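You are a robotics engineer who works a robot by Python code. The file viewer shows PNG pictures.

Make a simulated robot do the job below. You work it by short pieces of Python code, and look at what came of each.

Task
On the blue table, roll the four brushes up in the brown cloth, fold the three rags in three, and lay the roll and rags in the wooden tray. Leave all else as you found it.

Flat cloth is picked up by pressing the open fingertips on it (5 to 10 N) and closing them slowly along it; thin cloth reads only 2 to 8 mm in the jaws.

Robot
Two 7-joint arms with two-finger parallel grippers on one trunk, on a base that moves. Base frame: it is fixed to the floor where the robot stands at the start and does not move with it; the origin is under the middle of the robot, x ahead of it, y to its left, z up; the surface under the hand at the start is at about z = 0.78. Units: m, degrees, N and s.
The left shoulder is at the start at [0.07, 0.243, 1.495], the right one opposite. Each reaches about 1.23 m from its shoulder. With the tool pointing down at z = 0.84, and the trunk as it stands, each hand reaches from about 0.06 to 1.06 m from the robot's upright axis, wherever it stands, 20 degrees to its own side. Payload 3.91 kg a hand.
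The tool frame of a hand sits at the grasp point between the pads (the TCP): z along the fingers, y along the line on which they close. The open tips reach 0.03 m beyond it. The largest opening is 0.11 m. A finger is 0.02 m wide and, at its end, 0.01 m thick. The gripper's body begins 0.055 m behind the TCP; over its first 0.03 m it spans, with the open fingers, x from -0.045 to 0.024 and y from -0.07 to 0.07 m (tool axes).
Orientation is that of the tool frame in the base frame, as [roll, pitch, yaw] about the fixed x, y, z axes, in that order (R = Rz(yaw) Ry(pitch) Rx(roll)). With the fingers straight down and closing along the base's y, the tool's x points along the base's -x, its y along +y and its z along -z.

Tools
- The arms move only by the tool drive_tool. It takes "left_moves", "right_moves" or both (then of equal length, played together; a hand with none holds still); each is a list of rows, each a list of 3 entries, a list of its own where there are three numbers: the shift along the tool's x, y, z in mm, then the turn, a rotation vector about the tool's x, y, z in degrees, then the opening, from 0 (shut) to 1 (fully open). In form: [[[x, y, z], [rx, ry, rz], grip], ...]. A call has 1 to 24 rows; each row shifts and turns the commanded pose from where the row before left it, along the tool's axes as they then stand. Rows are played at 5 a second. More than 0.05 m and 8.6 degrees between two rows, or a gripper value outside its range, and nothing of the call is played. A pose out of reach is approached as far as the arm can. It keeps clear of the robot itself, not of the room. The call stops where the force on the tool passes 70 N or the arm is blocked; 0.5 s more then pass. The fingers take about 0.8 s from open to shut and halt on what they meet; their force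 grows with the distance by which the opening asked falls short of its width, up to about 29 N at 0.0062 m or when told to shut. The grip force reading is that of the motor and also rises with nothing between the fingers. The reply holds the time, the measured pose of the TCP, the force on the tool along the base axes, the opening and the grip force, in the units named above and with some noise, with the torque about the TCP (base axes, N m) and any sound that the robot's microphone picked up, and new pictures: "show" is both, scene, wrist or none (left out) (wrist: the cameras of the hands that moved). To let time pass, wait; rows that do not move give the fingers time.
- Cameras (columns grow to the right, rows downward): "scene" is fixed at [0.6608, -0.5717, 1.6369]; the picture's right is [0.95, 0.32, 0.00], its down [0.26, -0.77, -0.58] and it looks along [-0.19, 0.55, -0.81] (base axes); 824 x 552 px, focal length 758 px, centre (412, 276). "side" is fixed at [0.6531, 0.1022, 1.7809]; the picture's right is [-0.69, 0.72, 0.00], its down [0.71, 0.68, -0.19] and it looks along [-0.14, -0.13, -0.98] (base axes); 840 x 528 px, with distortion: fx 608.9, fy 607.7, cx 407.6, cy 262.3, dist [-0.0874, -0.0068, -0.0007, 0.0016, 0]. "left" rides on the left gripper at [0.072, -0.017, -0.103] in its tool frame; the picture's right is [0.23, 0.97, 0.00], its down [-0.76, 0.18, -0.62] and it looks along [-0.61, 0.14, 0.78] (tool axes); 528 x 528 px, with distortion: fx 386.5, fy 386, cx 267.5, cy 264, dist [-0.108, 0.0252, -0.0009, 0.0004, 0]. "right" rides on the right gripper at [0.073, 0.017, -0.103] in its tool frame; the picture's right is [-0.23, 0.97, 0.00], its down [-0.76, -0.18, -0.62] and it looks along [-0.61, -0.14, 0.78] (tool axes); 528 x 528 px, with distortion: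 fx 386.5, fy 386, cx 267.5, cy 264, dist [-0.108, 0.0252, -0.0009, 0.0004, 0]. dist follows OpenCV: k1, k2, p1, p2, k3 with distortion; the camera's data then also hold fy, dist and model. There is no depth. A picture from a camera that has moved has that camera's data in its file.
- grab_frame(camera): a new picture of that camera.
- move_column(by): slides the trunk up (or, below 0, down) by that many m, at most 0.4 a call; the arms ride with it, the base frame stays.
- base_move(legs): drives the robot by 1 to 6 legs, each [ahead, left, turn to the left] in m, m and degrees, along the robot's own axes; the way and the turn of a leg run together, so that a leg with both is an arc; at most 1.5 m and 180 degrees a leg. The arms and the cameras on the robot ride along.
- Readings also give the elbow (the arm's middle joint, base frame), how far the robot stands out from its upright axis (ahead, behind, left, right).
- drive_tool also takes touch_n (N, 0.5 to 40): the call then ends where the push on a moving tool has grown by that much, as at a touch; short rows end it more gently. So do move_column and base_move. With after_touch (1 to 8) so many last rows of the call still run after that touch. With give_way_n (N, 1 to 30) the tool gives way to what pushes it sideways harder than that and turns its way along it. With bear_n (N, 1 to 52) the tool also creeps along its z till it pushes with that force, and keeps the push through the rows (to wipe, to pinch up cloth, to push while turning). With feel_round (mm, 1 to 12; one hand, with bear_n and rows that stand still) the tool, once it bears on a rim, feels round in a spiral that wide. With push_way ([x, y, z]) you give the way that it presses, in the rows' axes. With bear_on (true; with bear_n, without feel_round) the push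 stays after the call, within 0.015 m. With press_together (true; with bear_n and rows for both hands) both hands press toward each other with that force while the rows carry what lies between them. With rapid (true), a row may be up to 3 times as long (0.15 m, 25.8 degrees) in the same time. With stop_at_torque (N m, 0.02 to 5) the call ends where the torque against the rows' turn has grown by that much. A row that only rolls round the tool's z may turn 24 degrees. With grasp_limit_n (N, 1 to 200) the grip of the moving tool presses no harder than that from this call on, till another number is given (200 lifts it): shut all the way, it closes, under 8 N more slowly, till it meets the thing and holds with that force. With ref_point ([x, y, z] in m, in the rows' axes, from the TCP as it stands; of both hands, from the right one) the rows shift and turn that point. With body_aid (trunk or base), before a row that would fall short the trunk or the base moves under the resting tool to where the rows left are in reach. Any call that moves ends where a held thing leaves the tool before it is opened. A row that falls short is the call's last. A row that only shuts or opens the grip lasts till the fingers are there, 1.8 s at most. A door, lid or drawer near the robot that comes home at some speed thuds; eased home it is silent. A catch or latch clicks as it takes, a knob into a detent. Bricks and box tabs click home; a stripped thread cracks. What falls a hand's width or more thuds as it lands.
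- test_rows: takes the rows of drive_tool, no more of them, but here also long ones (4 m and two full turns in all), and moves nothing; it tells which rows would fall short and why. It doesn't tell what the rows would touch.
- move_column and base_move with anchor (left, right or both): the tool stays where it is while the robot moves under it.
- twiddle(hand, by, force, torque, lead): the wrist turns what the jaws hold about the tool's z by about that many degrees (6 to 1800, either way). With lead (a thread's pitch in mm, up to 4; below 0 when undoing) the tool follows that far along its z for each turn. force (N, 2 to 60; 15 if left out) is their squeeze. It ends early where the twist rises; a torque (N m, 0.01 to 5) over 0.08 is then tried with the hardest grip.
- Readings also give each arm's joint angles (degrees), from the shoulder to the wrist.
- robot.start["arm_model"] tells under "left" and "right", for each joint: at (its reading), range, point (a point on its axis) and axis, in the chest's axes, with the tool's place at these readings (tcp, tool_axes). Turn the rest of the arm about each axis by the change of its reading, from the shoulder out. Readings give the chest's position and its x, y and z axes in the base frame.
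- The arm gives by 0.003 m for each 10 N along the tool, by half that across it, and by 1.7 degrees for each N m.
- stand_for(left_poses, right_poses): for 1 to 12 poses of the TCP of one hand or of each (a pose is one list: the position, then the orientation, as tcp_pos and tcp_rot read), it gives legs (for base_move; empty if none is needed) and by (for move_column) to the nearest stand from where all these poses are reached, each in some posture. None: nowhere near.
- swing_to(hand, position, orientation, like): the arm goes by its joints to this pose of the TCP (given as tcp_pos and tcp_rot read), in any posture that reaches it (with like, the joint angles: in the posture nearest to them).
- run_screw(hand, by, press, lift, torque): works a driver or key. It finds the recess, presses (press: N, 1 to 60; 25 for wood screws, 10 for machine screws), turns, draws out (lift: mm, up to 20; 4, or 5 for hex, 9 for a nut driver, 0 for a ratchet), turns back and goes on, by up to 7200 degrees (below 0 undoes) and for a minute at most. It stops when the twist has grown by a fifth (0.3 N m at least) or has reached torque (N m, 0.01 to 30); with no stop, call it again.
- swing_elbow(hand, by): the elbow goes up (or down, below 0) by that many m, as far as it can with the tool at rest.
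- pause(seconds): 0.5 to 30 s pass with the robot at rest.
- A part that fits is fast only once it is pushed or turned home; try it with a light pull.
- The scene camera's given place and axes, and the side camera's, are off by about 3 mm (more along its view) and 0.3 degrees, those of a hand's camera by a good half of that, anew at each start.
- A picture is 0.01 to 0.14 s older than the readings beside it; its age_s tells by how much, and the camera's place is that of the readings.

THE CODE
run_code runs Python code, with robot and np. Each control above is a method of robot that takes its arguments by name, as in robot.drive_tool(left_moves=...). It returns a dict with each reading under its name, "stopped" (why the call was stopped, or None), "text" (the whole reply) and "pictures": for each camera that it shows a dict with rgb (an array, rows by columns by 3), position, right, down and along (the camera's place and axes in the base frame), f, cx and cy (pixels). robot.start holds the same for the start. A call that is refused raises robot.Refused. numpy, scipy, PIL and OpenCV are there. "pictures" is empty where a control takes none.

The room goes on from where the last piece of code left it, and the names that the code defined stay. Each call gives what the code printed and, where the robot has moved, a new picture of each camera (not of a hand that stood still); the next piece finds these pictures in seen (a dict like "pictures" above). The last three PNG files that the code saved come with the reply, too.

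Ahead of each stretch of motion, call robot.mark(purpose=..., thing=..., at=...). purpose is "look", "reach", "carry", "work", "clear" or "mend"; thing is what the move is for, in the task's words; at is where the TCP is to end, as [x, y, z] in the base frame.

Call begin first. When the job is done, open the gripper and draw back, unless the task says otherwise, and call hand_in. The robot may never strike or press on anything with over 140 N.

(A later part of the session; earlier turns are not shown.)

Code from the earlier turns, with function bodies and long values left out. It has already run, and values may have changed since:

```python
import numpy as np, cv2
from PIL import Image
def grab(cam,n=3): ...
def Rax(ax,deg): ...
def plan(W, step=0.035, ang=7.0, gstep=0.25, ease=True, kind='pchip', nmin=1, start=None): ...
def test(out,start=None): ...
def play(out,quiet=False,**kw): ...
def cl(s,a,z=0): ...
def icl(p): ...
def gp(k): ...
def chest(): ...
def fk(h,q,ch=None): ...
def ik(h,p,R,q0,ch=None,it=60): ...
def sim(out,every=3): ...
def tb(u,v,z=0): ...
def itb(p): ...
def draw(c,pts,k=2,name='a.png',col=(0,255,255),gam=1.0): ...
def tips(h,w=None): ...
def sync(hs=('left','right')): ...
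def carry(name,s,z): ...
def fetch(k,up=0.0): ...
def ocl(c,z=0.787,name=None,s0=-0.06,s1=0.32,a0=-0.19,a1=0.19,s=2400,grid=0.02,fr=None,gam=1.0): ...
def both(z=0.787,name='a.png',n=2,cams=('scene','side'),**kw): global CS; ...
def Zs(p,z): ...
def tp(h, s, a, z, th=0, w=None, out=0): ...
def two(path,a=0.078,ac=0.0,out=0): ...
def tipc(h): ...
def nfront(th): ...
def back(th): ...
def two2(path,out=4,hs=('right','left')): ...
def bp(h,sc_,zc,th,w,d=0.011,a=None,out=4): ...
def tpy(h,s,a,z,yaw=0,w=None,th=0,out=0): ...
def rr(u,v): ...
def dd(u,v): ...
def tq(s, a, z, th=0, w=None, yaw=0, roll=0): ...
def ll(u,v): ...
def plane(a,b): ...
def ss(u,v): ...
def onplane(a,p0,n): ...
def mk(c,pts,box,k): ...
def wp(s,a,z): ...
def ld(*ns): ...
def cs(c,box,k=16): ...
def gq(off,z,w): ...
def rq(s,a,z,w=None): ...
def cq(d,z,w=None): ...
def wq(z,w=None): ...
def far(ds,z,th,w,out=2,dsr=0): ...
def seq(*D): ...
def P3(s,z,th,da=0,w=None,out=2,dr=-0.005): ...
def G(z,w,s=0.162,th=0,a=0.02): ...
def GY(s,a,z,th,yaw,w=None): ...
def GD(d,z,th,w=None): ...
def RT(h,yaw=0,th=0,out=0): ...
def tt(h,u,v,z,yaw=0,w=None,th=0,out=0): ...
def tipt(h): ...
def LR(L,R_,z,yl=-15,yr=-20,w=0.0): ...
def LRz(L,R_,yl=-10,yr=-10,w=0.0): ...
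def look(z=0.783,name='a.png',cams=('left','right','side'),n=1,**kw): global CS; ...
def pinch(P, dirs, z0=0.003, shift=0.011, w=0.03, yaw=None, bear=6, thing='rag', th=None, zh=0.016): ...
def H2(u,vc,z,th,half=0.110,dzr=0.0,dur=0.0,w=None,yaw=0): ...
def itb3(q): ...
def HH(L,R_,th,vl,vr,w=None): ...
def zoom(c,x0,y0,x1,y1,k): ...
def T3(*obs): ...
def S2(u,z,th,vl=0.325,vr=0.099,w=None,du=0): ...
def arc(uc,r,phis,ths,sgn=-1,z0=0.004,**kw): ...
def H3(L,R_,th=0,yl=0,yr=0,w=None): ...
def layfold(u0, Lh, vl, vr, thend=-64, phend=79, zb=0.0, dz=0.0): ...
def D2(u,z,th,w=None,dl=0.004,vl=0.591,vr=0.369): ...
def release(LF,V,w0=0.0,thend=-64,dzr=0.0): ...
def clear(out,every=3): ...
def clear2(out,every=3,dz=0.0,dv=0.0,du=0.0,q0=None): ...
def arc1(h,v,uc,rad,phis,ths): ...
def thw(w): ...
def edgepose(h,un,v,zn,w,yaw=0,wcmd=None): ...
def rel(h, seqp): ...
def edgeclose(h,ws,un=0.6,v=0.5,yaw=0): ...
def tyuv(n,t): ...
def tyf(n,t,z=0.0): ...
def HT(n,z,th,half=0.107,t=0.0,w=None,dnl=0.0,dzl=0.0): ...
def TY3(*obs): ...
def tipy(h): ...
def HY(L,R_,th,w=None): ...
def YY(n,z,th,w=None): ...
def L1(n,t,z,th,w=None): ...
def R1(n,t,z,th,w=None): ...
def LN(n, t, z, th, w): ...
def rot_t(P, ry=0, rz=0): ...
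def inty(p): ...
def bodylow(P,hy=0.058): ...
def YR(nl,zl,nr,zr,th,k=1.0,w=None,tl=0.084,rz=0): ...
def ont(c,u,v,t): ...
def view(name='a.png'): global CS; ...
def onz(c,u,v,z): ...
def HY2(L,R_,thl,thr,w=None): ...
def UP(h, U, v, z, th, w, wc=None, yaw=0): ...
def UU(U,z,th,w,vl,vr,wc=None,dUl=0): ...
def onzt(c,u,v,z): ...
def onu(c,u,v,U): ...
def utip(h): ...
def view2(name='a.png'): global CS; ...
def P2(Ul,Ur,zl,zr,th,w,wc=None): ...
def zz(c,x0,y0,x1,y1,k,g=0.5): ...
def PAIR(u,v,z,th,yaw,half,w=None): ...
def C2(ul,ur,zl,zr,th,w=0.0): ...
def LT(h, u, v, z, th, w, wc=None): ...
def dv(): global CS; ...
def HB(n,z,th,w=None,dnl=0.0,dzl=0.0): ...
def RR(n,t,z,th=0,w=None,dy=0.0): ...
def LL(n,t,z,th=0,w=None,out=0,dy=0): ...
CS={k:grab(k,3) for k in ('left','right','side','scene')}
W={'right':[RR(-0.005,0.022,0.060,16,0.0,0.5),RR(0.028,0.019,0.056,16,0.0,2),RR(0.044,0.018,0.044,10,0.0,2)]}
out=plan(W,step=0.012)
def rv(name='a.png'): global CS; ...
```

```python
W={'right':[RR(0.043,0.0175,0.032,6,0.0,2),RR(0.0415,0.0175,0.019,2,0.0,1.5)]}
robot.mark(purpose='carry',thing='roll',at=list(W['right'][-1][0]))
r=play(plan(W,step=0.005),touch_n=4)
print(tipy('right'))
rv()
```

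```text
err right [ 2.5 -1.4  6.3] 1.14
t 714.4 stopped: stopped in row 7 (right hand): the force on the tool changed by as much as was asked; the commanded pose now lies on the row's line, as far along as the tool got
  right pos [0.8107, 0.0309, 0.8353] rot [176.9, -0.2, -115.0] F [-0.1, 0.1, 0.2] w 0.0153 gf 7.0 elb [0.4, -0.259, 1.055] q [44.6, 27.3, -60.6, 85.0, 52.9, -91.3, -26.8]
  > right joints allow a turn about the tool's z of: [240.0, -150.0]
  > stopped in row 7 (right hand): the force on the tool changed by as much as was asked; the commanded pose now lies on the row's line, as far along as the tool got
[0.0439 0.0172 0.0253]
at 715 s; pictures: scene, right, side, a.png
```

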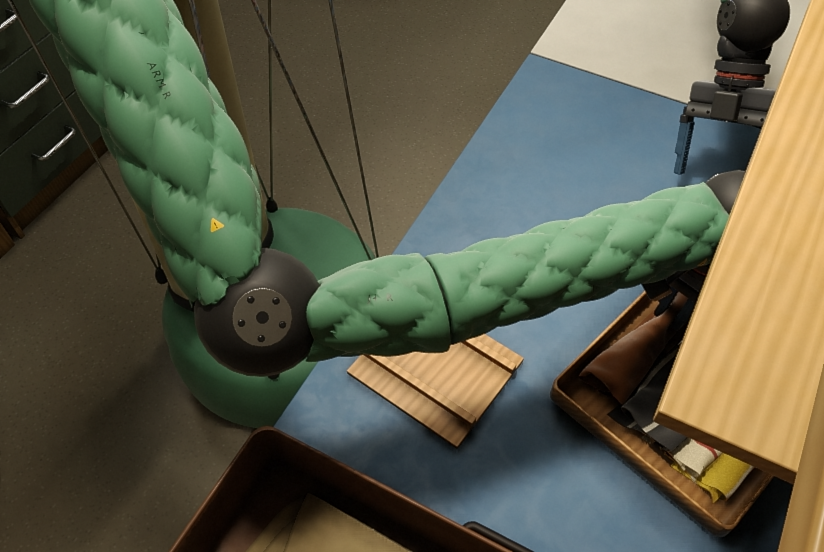

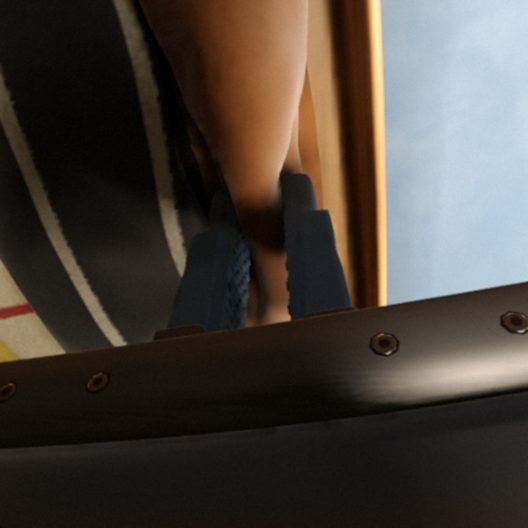

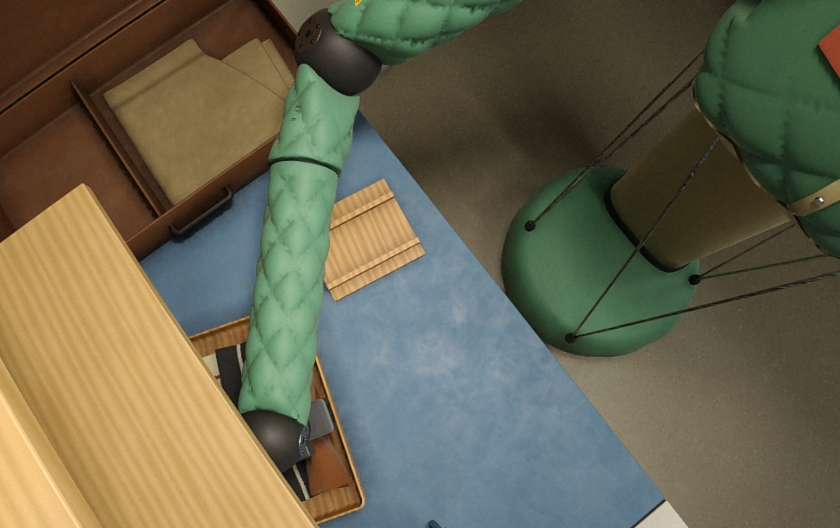

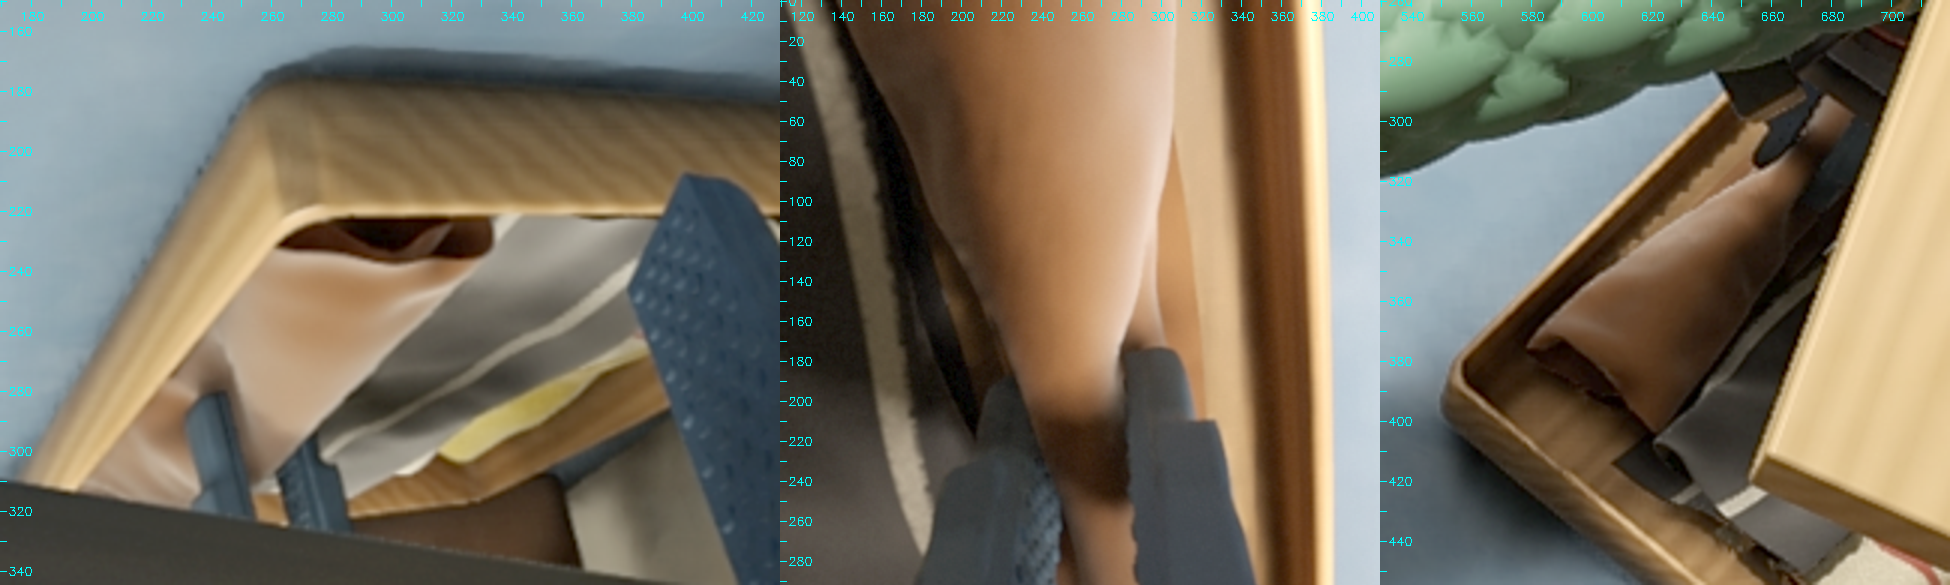

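```python
W={'right':[RR(0.042,0.0172,0.0245,2,0.024,1.5),RR(0.040,0.0172,0.027,1,0.040,1.5),RR(0.038,0.0172,0.058,-4,0.046,1),RR(0.0,0.0,0.085,-18,0.06,0)]}
out=plan(W,step=0.014,gstep=0.035)
# start the opening from the width that is really held
g0=0.0153/0.11
out['right']=[(p,R,max(g,g0+0.01)) for p,R,g in out['right'] if g>g0-0.02]
print(len(out['right']),[round(g*0.11,3) for _,_,g in out['right']])
clear2(out,every=3)
robot.mark(purpose='clear',thing='roll',at=list(W['right'][-1][0]))
r=play(out)
rv()
```

```text
15 [0.016, 0.02, 0.024, 0.027, 0.031, 0.034, 0.038, 0.041, 0.044, 0.046, 0.05, 0.053, 0.056, 0.059, 0.06]
right 0 elb [ 0.439 -0.185  1.054] wr [0.801 0.16  1.024] dmin 0.109 s 0.925 [ 45.  27. -61.  84.  52. -90. -27.] 0.0
right 3 elb [ 0.438 -0.186  1.053] wr [0.798 0.16  1.024] dmin 0.109 s 0.95 [ 45.  27. -61.  84.  52. -90. -27.] 0.0
right 6 elb [ 0.437 -0.188  1.053] wr [0.795 0.162 1.026] dmin 0.108 s 0.95 [ 44.  27. -61.  85.  51. -90. -26.] 0.0
right 9 elb [ 0.436 -0.202  1.061] wr [0.772 0.168 1.058] dmin 0.078 s 1.0 [ 45.  29. -61.  90.  48. -91. -23.] 0.0
right 12 elb [ 0.418 -0.228  1.062] wr [0.713 0.176 1.074] dmin 0.096 s 1.0 [ 44.  32. -63. 100.  39. -90. -16.] 0.0
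right 14 elb [ 0.408 -0.24   1.06 ] wr [0.682 0.179 1.074] dmin 0.122 s 1.0 [ 43.  33. -64. 104.  34. -90. -13.] 0.0
  err right [-0.8 -0.4  0.2] 0.59
t 718.0 stopped: None
  right pos [0.7532, 0.0395, 0.8937] rot [-161.5, 0.3, -116.8] F [0.3, -0.1, 0.7] w 0.0603 gf 0.0 elb [0.356, -0.307, 1.059] q [42.0, 33.9, -63.9, 105.4, 33.4, -90.7, -12.4]
  > right joints allow a turn about the tool's z of: [210.0, -200.0]
at 718 s; pictures: scene, right, side, a.png
```

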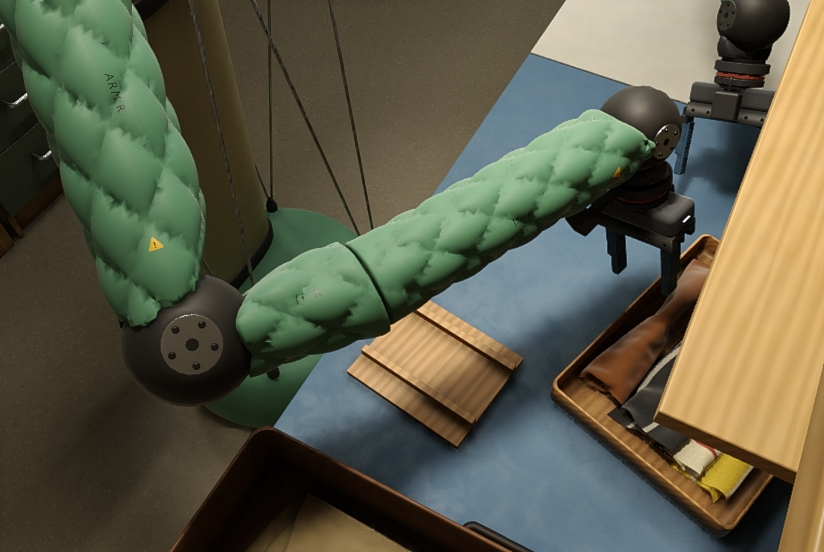

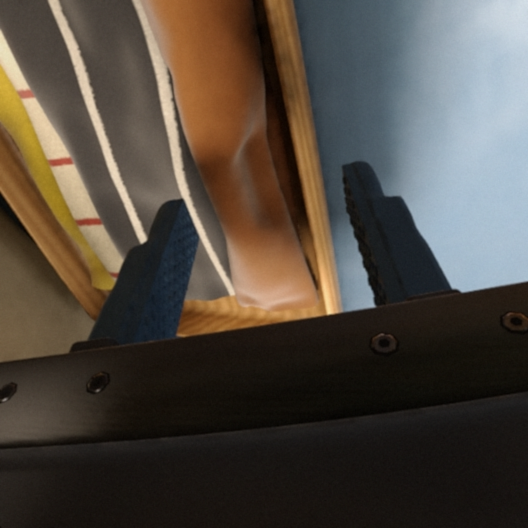

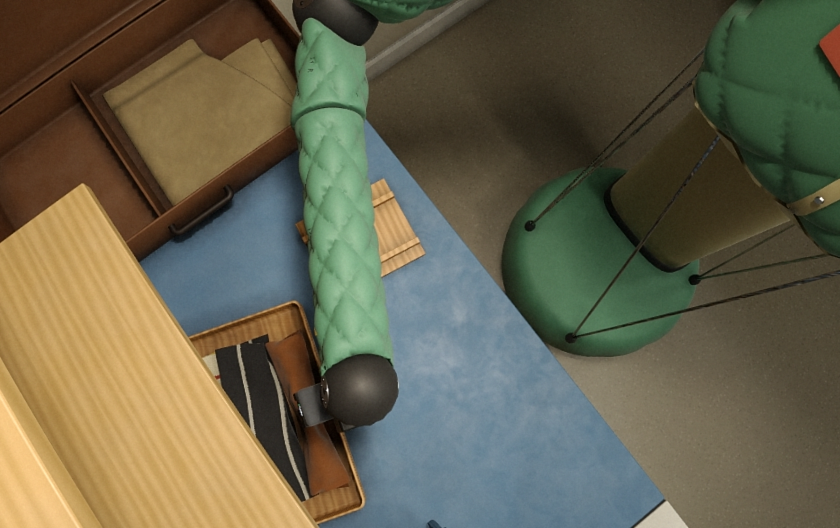

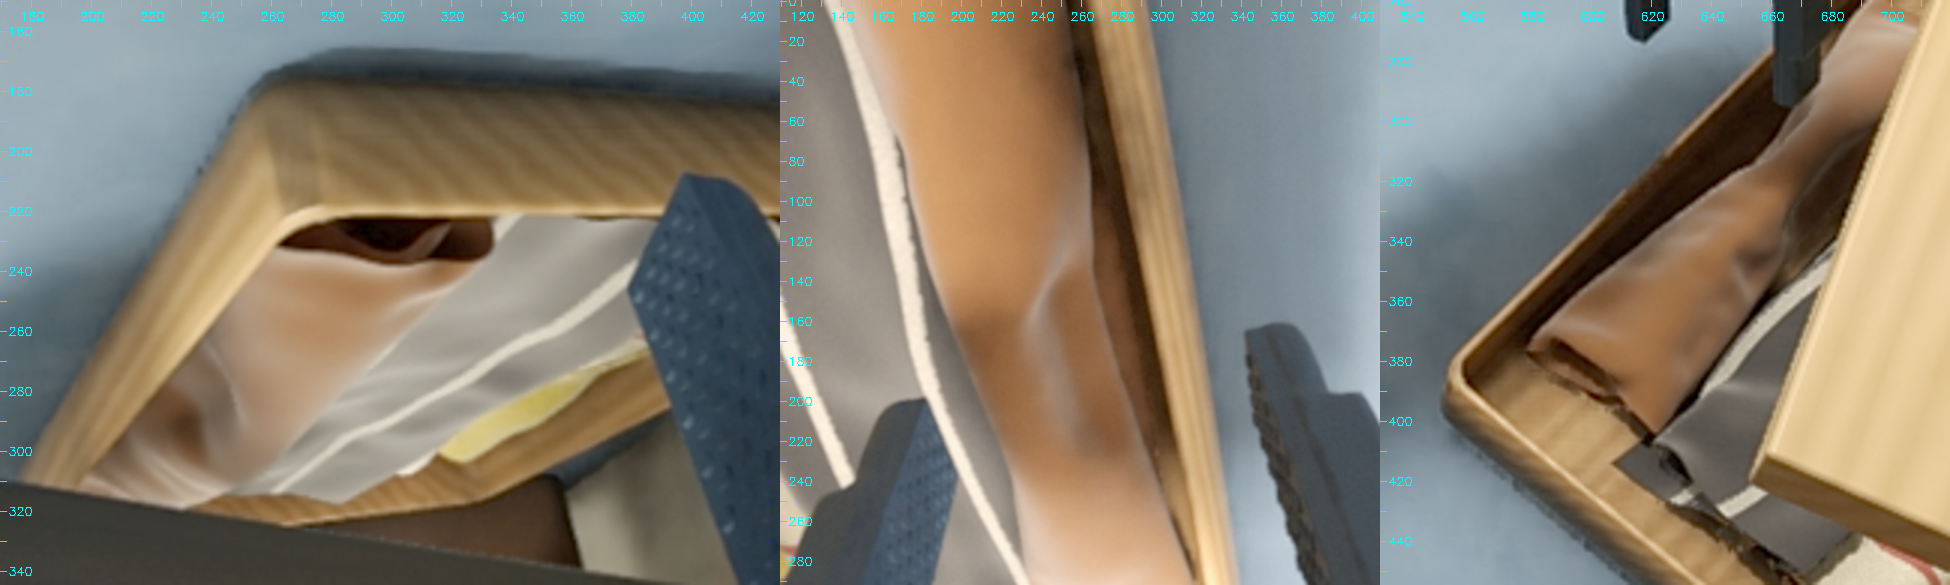

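```python
CS={k:grab(k,6) for k in ('left','right','scene','side')}
Image.fromarray(np.vstack([np.hstack([ocl(CS[k],z,s0=-0.02,s1=0.25,a0=-0.18,a1=0.18,s=2600,fr=tyf,gam=0.65,grid=0.04) for k in ks]) for ks,z in ((('right','side'),0.80),)])).save('a.png')
Image.fromarray(np.hstack([zz(CS['right'],120,0,360,330,3,0.45),zz(CS['scene'],545,235,785,545,3,0.5)[:930].repeat(1,0) if False else np.pad(zz(CS['scene'],545,235,785,545,3,0.5),((0,60),(0,0),(0,0)))])).save('b.png')
```

```text
at 718 s; pictures: a.png, b.png
```

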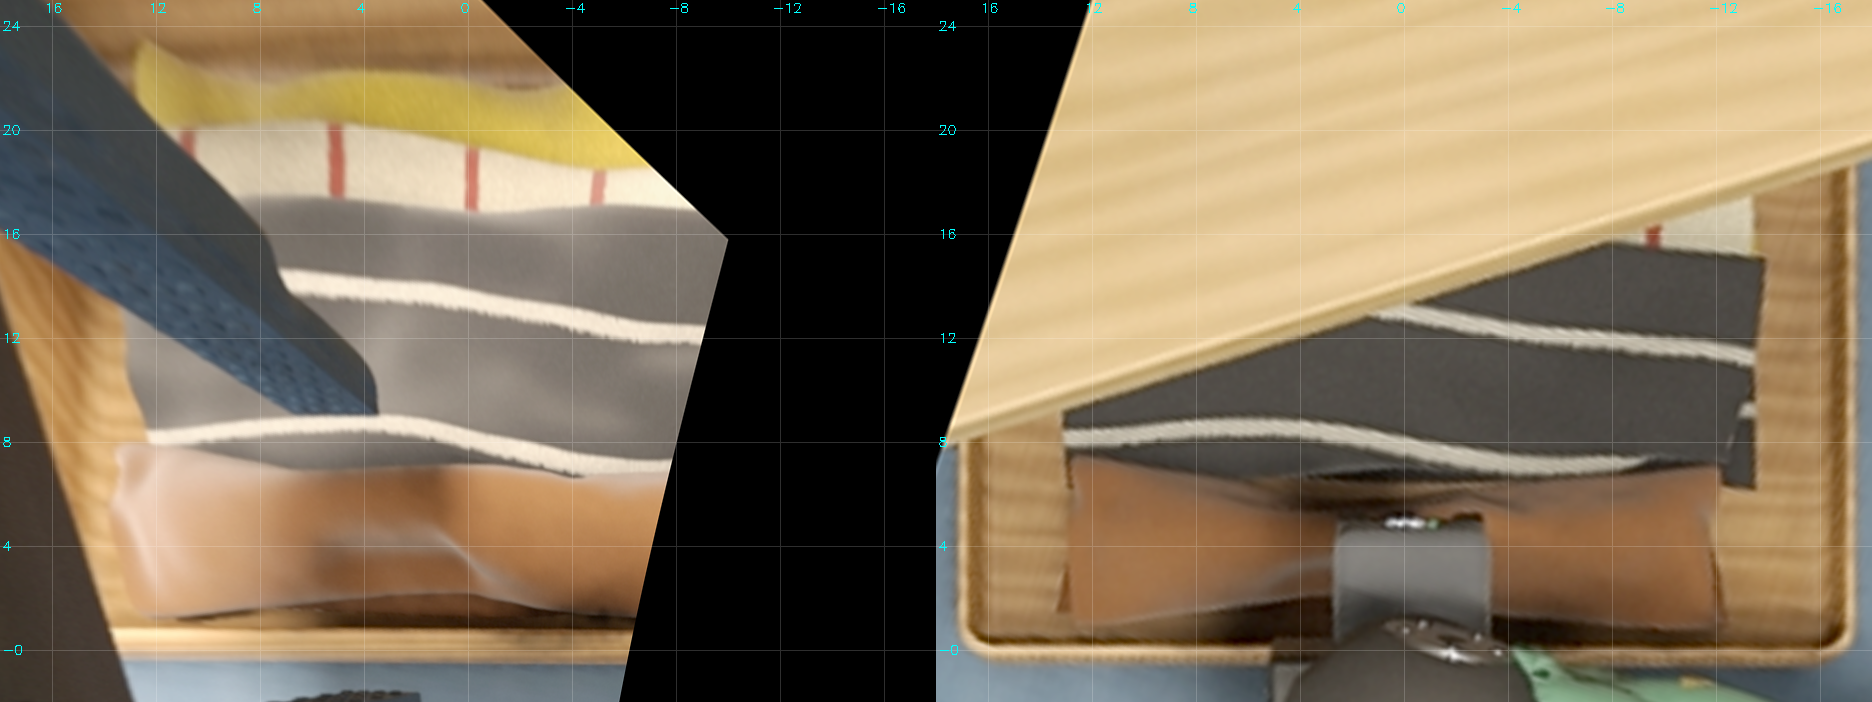

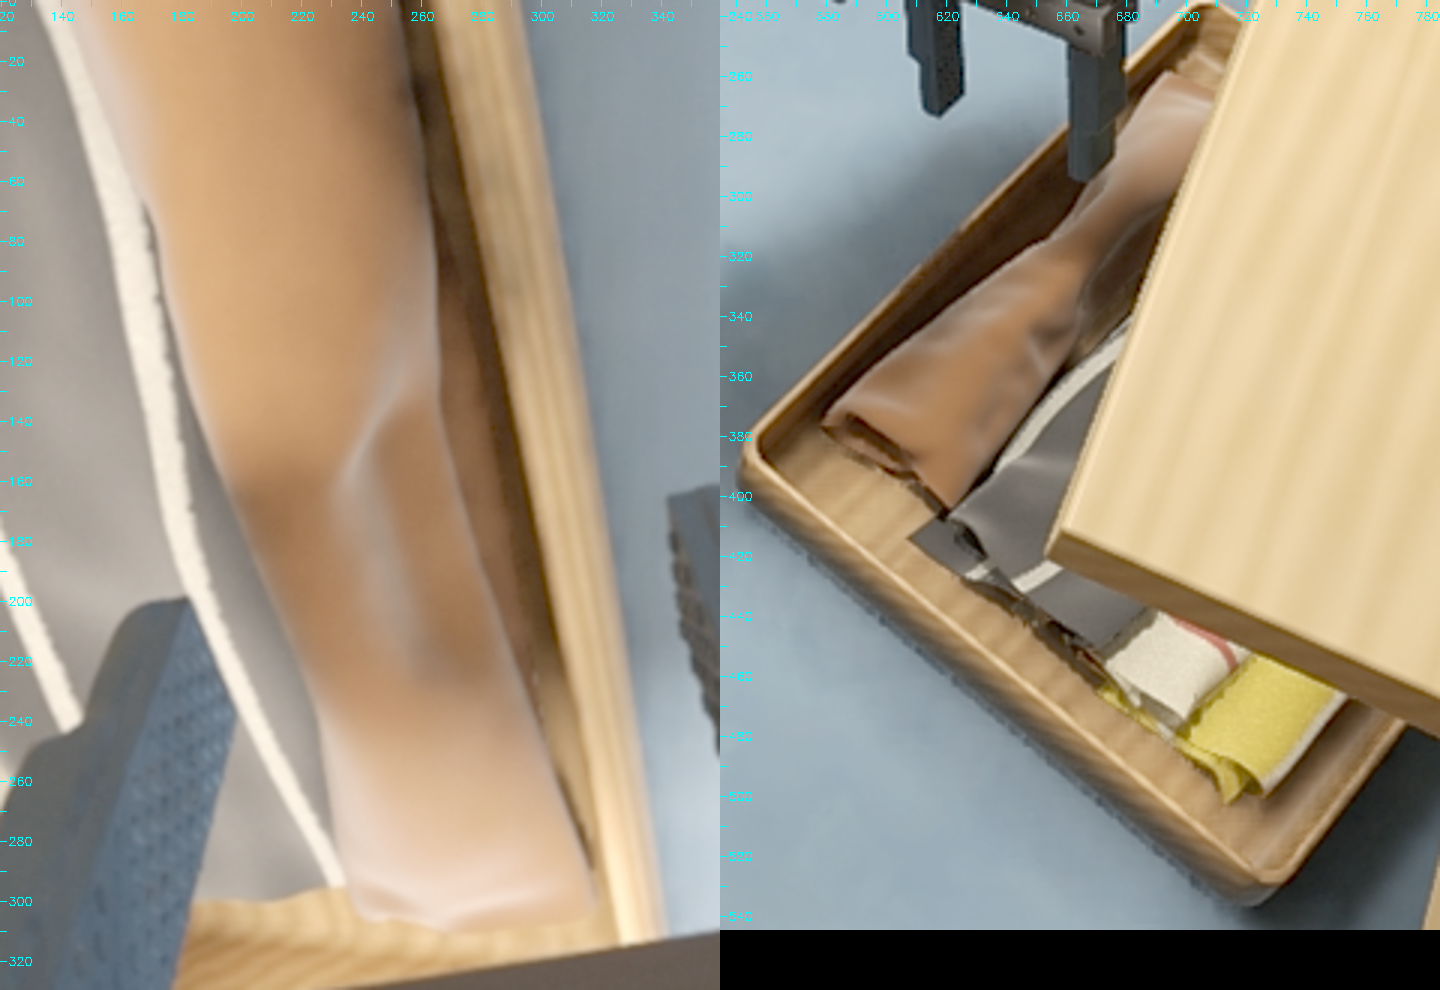

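```python
W={'left':[tt('left',0.70,0.42,0.105,yaw=-5,th=-24,w=0.10,out=16),tt('left',0.52,0.44,0.17,th=-28,w=0.10)],
   'right':[tt('right',0.66,0.125,0.115,yaw=-10,th=-26,w=0.085),tt('right',0.52,0.07,0.17,th=-28,w=0.10)]}
out=plan(W,step=0.035); print(len(out['left']))
clear2(out,every=2); rr=test(out)
```

```text
10
left 0 elb [0.465 0.865 1.278] wr [0.716 0.506 1.035] dmin 0.121 s 0.95 [  76.   44. -110.   98.   78.  -29.  -45.] 0.0
left 2 elb [0.437 0.897 1.288] wr [0.635 0.491 1.072] dmin 0.165 s 1.0 [  76.   49. -110.  111.   50.  -41.  -19.] 0.0
left 4 elb [0.416 0.916 1.288] wr [0.561 0.475 1.1  ] dmin 0.229 s 1.0 [  75.   51. -109.  122.   39.  -54.   -8.] 0.0
left 6 elb [0.405 0.924 1.285] wr [0.489 0.458 1.124] dmin 0.298 s 1.0 [  74.   53. -110.  131.   32.  -67.    1.] 0.0
left 8 elb [0.404 0.924 1.278] wr [0.428 0.443 1.141] dmin 0.359 s 1.0 [  73.   53. -110.  138.   28.  -78.    7.] 0.0
left 9 elb [0.404 0.923 1.276] wr [0.417 0.44  1.144] dmin 0.37 s 1.0 [  73.   52. -110.  139.   28.  -80.    8.] 0.0
right 0 elb [ 0.396 -0.254  1.061] wr [0.657 0.172 1.077] dmin 0.142 s 1.0 [ 42.  35. -65. 107.  32. -90. -13.] 0.0
right 2 elb [ 0.359 -0.303  1.073] wr [0.578 0.147 1.089] dmin 0.214 s 1.0 [ 39.  41. -66. 118.  27. -89. -12.] 0.0
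right 4 elb [ 0.328 -0.342  1.09 ] wr [0.518 0.12  1.107] dmin 0.27 s 1.0 [ 37.  47. -67. 126.  25. -88. -13.] 0.0
right 6 elb [ 0.298 -0.377  1.112] wr [0.465 0.095 1.125] dmin 0.322 s 1.0 [ 36.  52. -68. 134.  25. -88. -13.] 0.0
right 8 elb [ 0.274 -0.403  1.133] wr [0.424 0.074 1.141] dmin 0.363 s 1.0 [ 34.  56. -68. 139.  24. -87. -14.] 0.0
right 9 elb [ 0.269 -0.408  1.137] wr [0.417 0.07  1.144] dmin 0.37 s 1.0 [ 34.  57. -68. 140.  24. -87. -14.] 0.0
every row is in reach
at 718 s; pictures: scene, side
```

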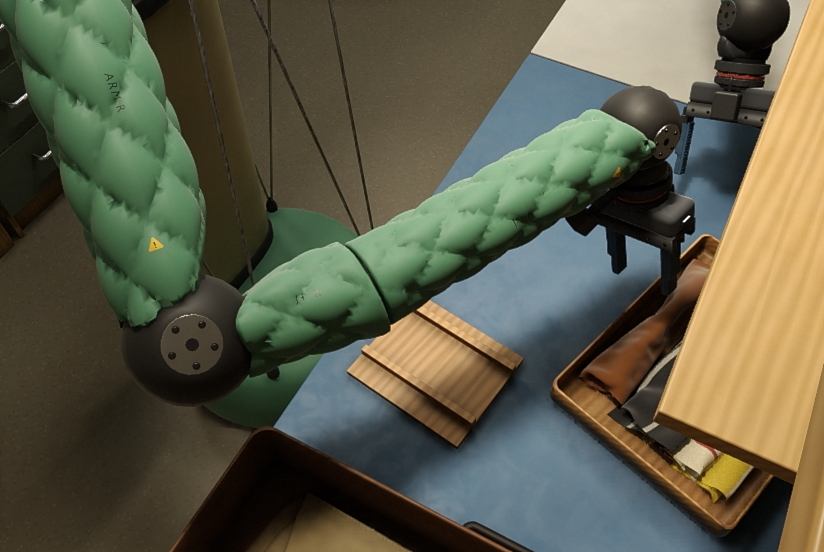

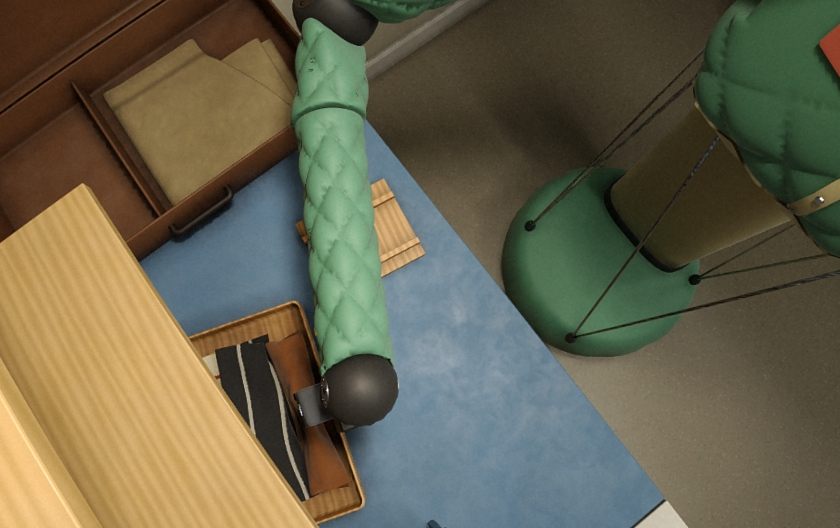

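```python
robot.mark(purpose='clear',thing='roll',at=list(W['right'][-1][0]))
r=play(out)
CS={k:grab(k,5) for k in ('scene','side')}
S0=robot.start['pictures']
Image.fromarray(np.vstack([np.hstack([S0['scene']['rgb'][:528,:824],CS['scene']['rgb'][:528,:824]]),np.hstack([S0['side']['rgb'][:528,:824],CS['side']['rgb'][:528,:824]])])).save('a.png')
Image.fromarray(np.hstack([ocl(c,0.805,s0=-0.04,s1=0.20,a0=-0.19,a1=0.19,s=2500,fr=tyf,gam=0.7,grid=0.04) for c in (S0['side'],CS['side'])])).save('b.png')
```

```text
err left [ 0.9 -1.7 -0.7] 0.22
  err right [-1.  -0.1 -2.6] 0.45
t 721.3 stopped: None
  left pos [0.5713, 0.3508, 0.9758] rot [152.1, 0.0, 80.9] F [0.0, 0.4, 0.6] w 0.1 gf 0.1 elb [0.543, 0.846, 1.2729] q [71.7, 52.8, -109.5, 139.8, 27.4, -80.4, 8.0]
  right pos [0.5096, -0.0128, 0.9739] rot [-151.6, -0.2, -99.3] F [0.5, -0.7, 0.5] w 0.0985 gf 0.0 elb [0.195, -0.447, 1.136] q [33.3, 57.4, -68.3, 140.9, 22.4, -87.1, -13.5]
  > left joints allow a turn about the tool's z of: [210.0, -260.0]
  > right joints allow a turn about the tool's z of: [260.0, -200.0]
at 721 s; pictures: scene, right, left, side, a.png, b.png
```

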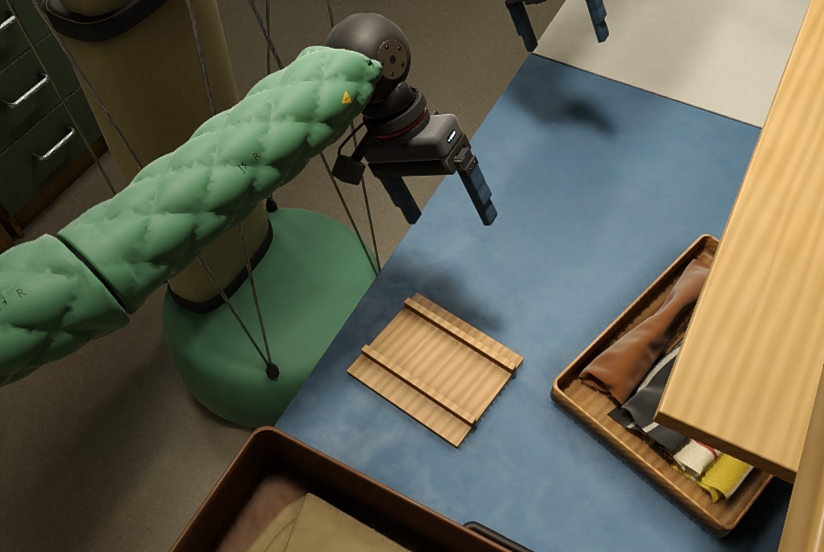

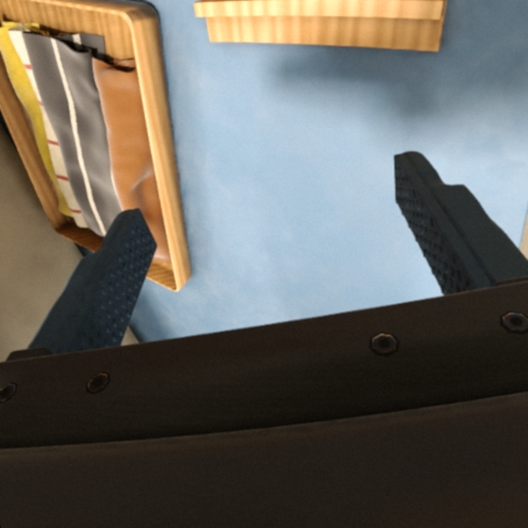

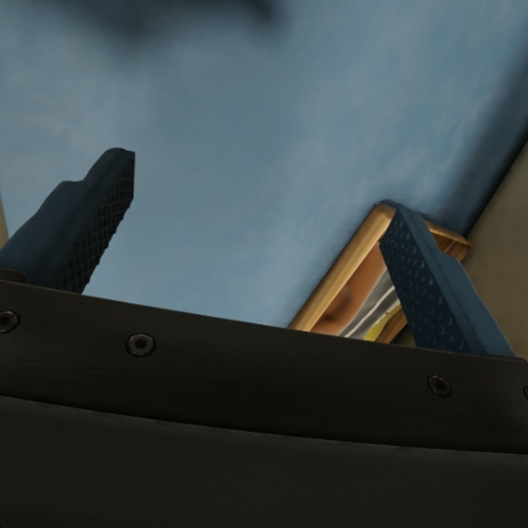

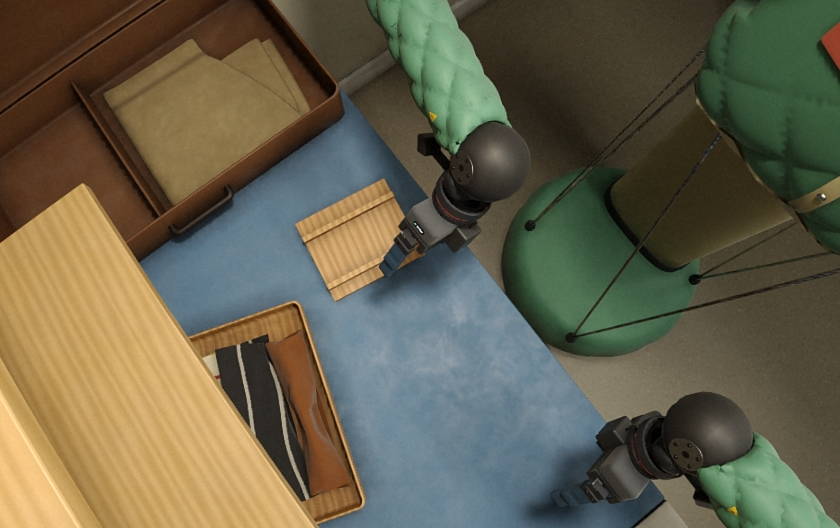

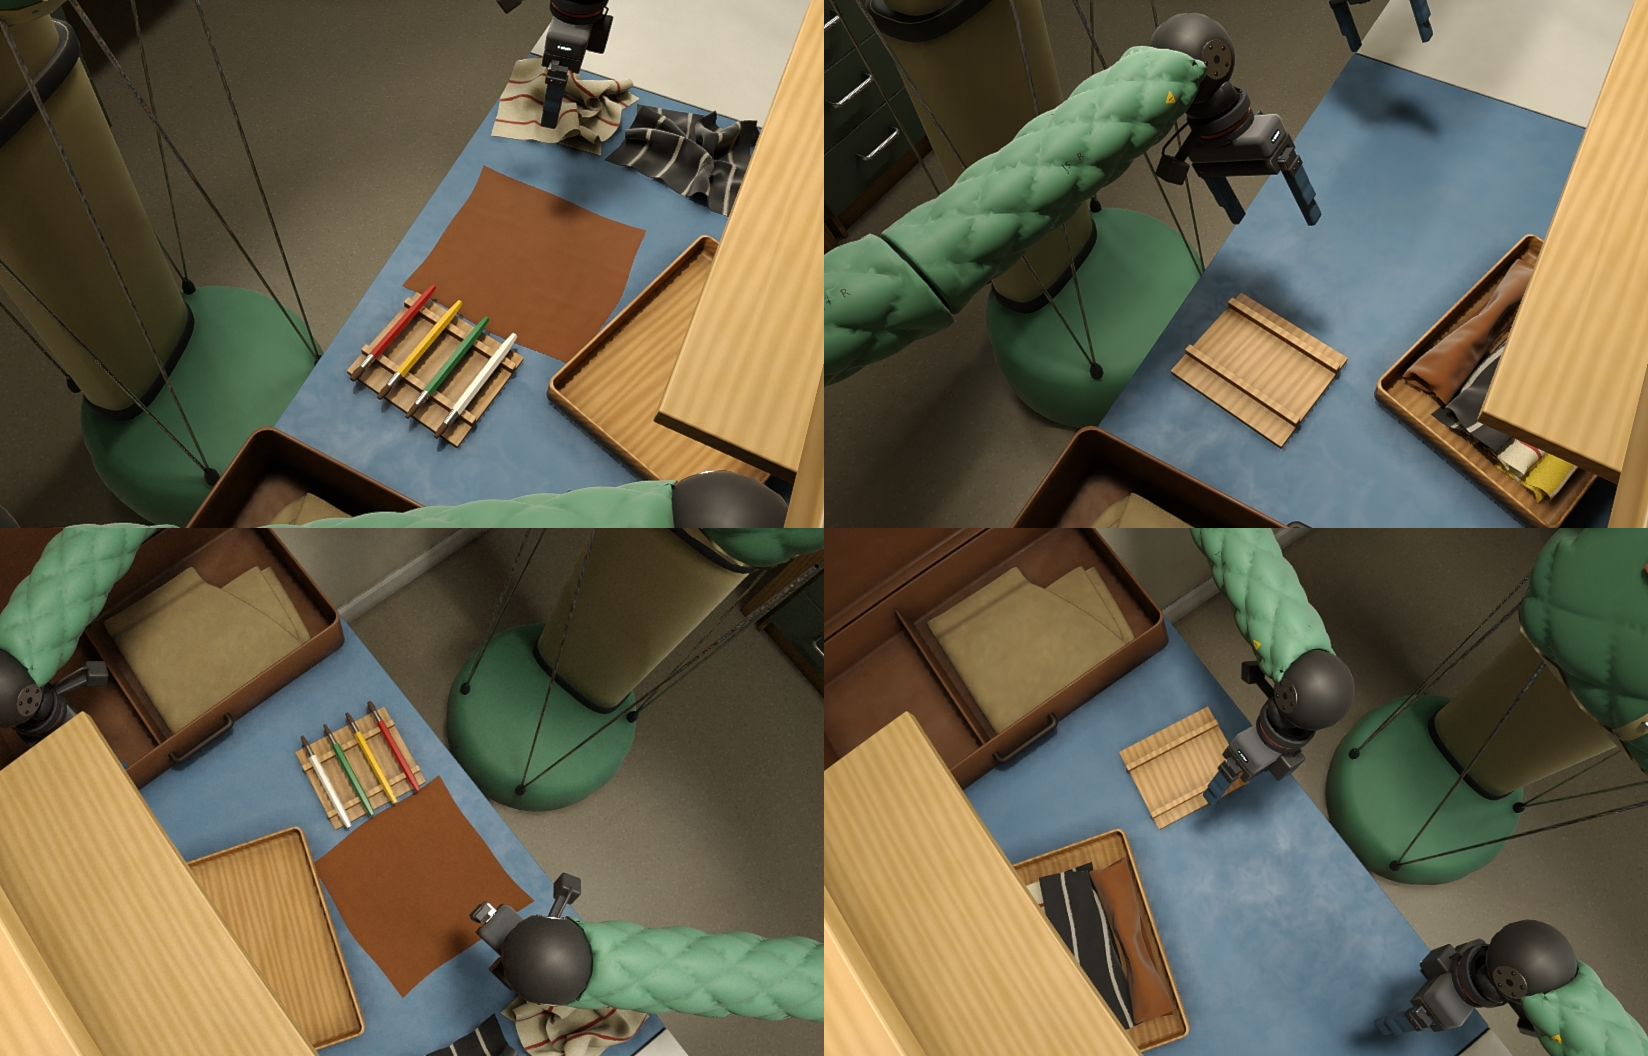

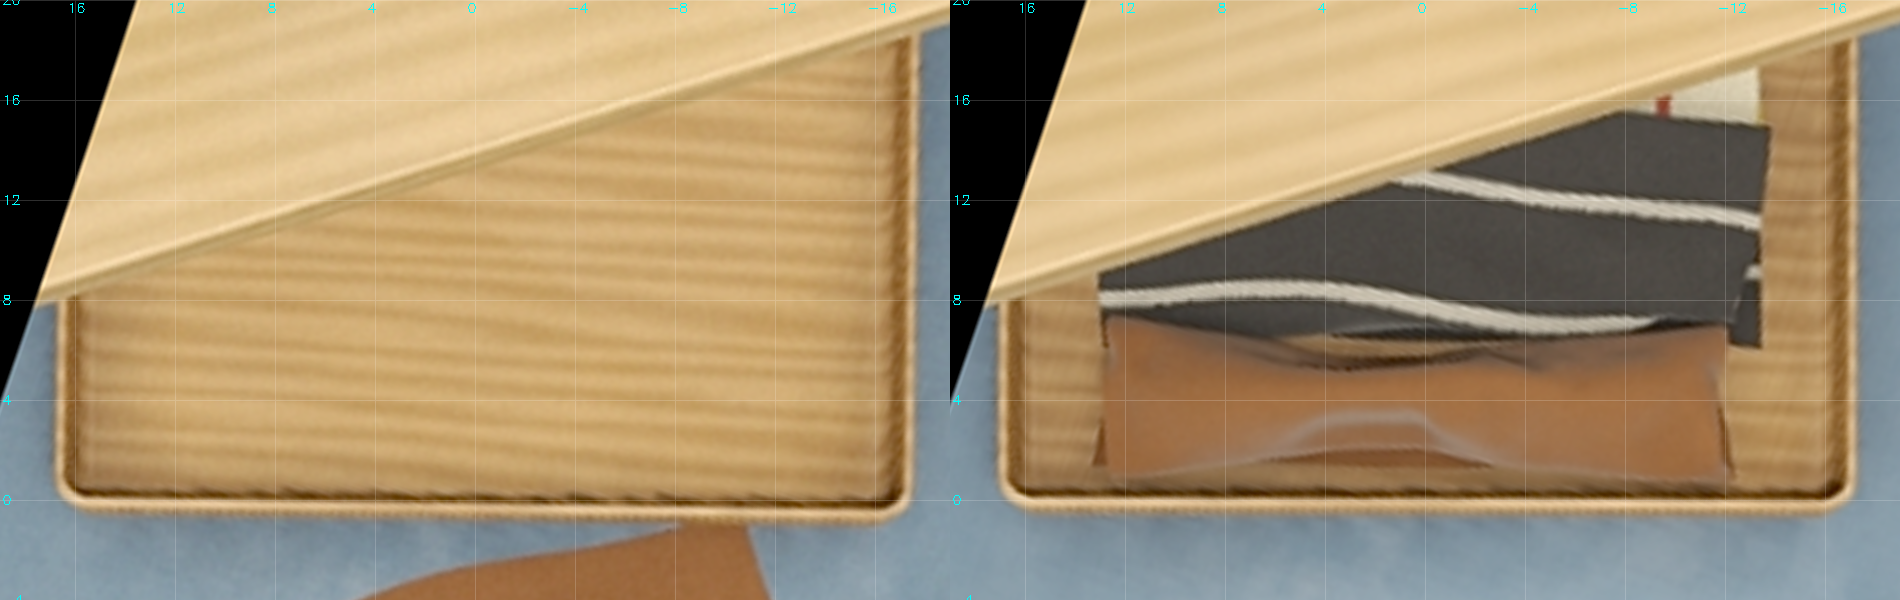

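```python
A={k:CS[k] for k in CS}
r=robot.pause(seconds=3)
B={k:grab(k,5) for k in ('scene','side','right')}
Image.fromarray(np.vstack([np.hstack([zz(c,545,225,785,545,3,0.55) for c in (A['scene'],B['scene'])]+[np.pad(zz(B['right'],0,0,160,300,3,0.7),((0,60),(0,0),(0,0)))])])).save('a.png')
for k,(x0,y0,x1,y1) in (('scene',(560,240,780,520)),('side',(200,320,360,510))):
    d=np.abs(cv2.GaussianBlur(A[k]['rgb'].astype(np.float32),(0,0),1)-cv2.GaussianBlur(B[k]['rgb'].astype(np.float32),(0,0),1))[y0:y1,x0:x1].max(2)
    print(k,d.mean().round(2),d.max().round(1))
```

```text
scene 0.31 1.5
side 0.55 2.2
at 724 s; pictures: scene, side, a.png
```

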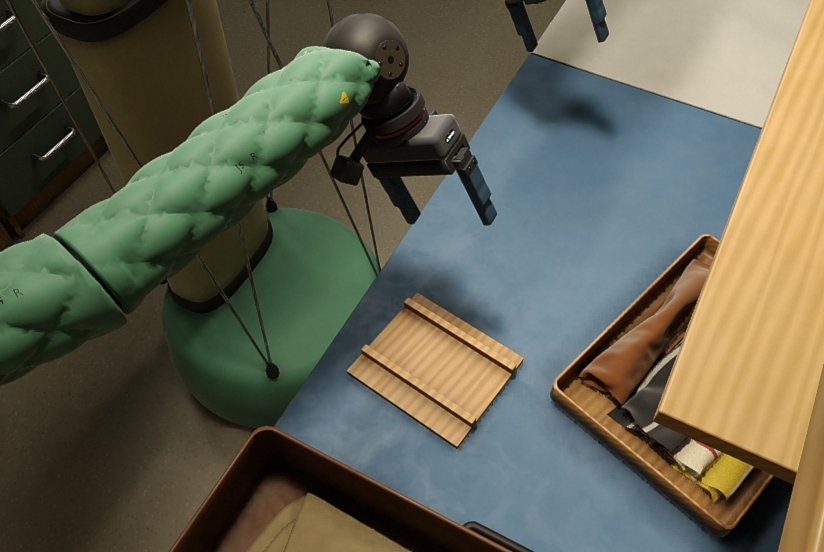

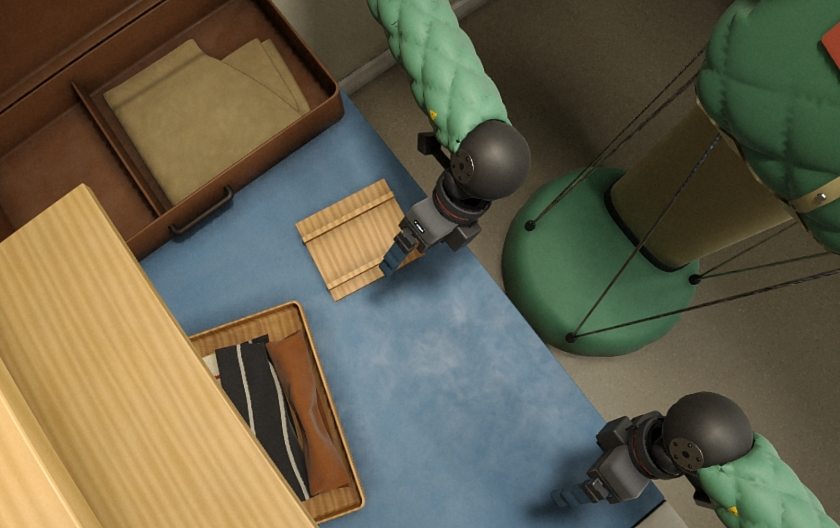

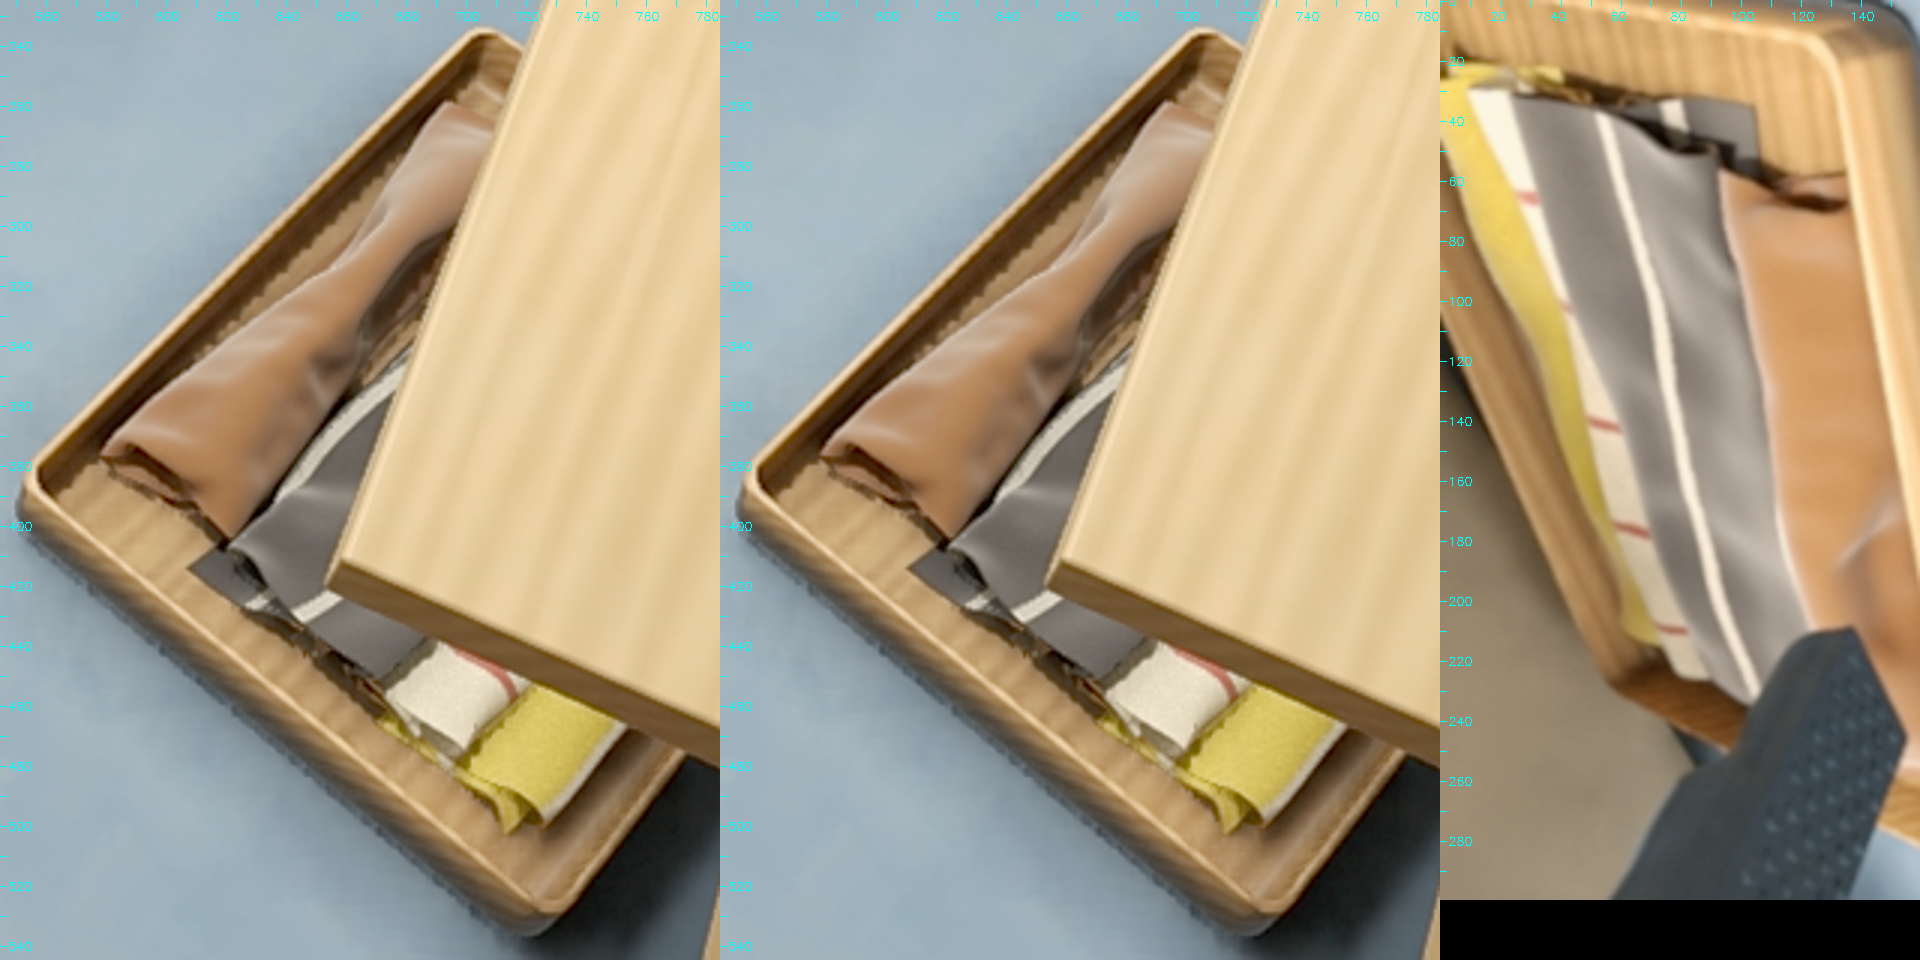

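Request:
hand_in()

```text
Handed in.
```

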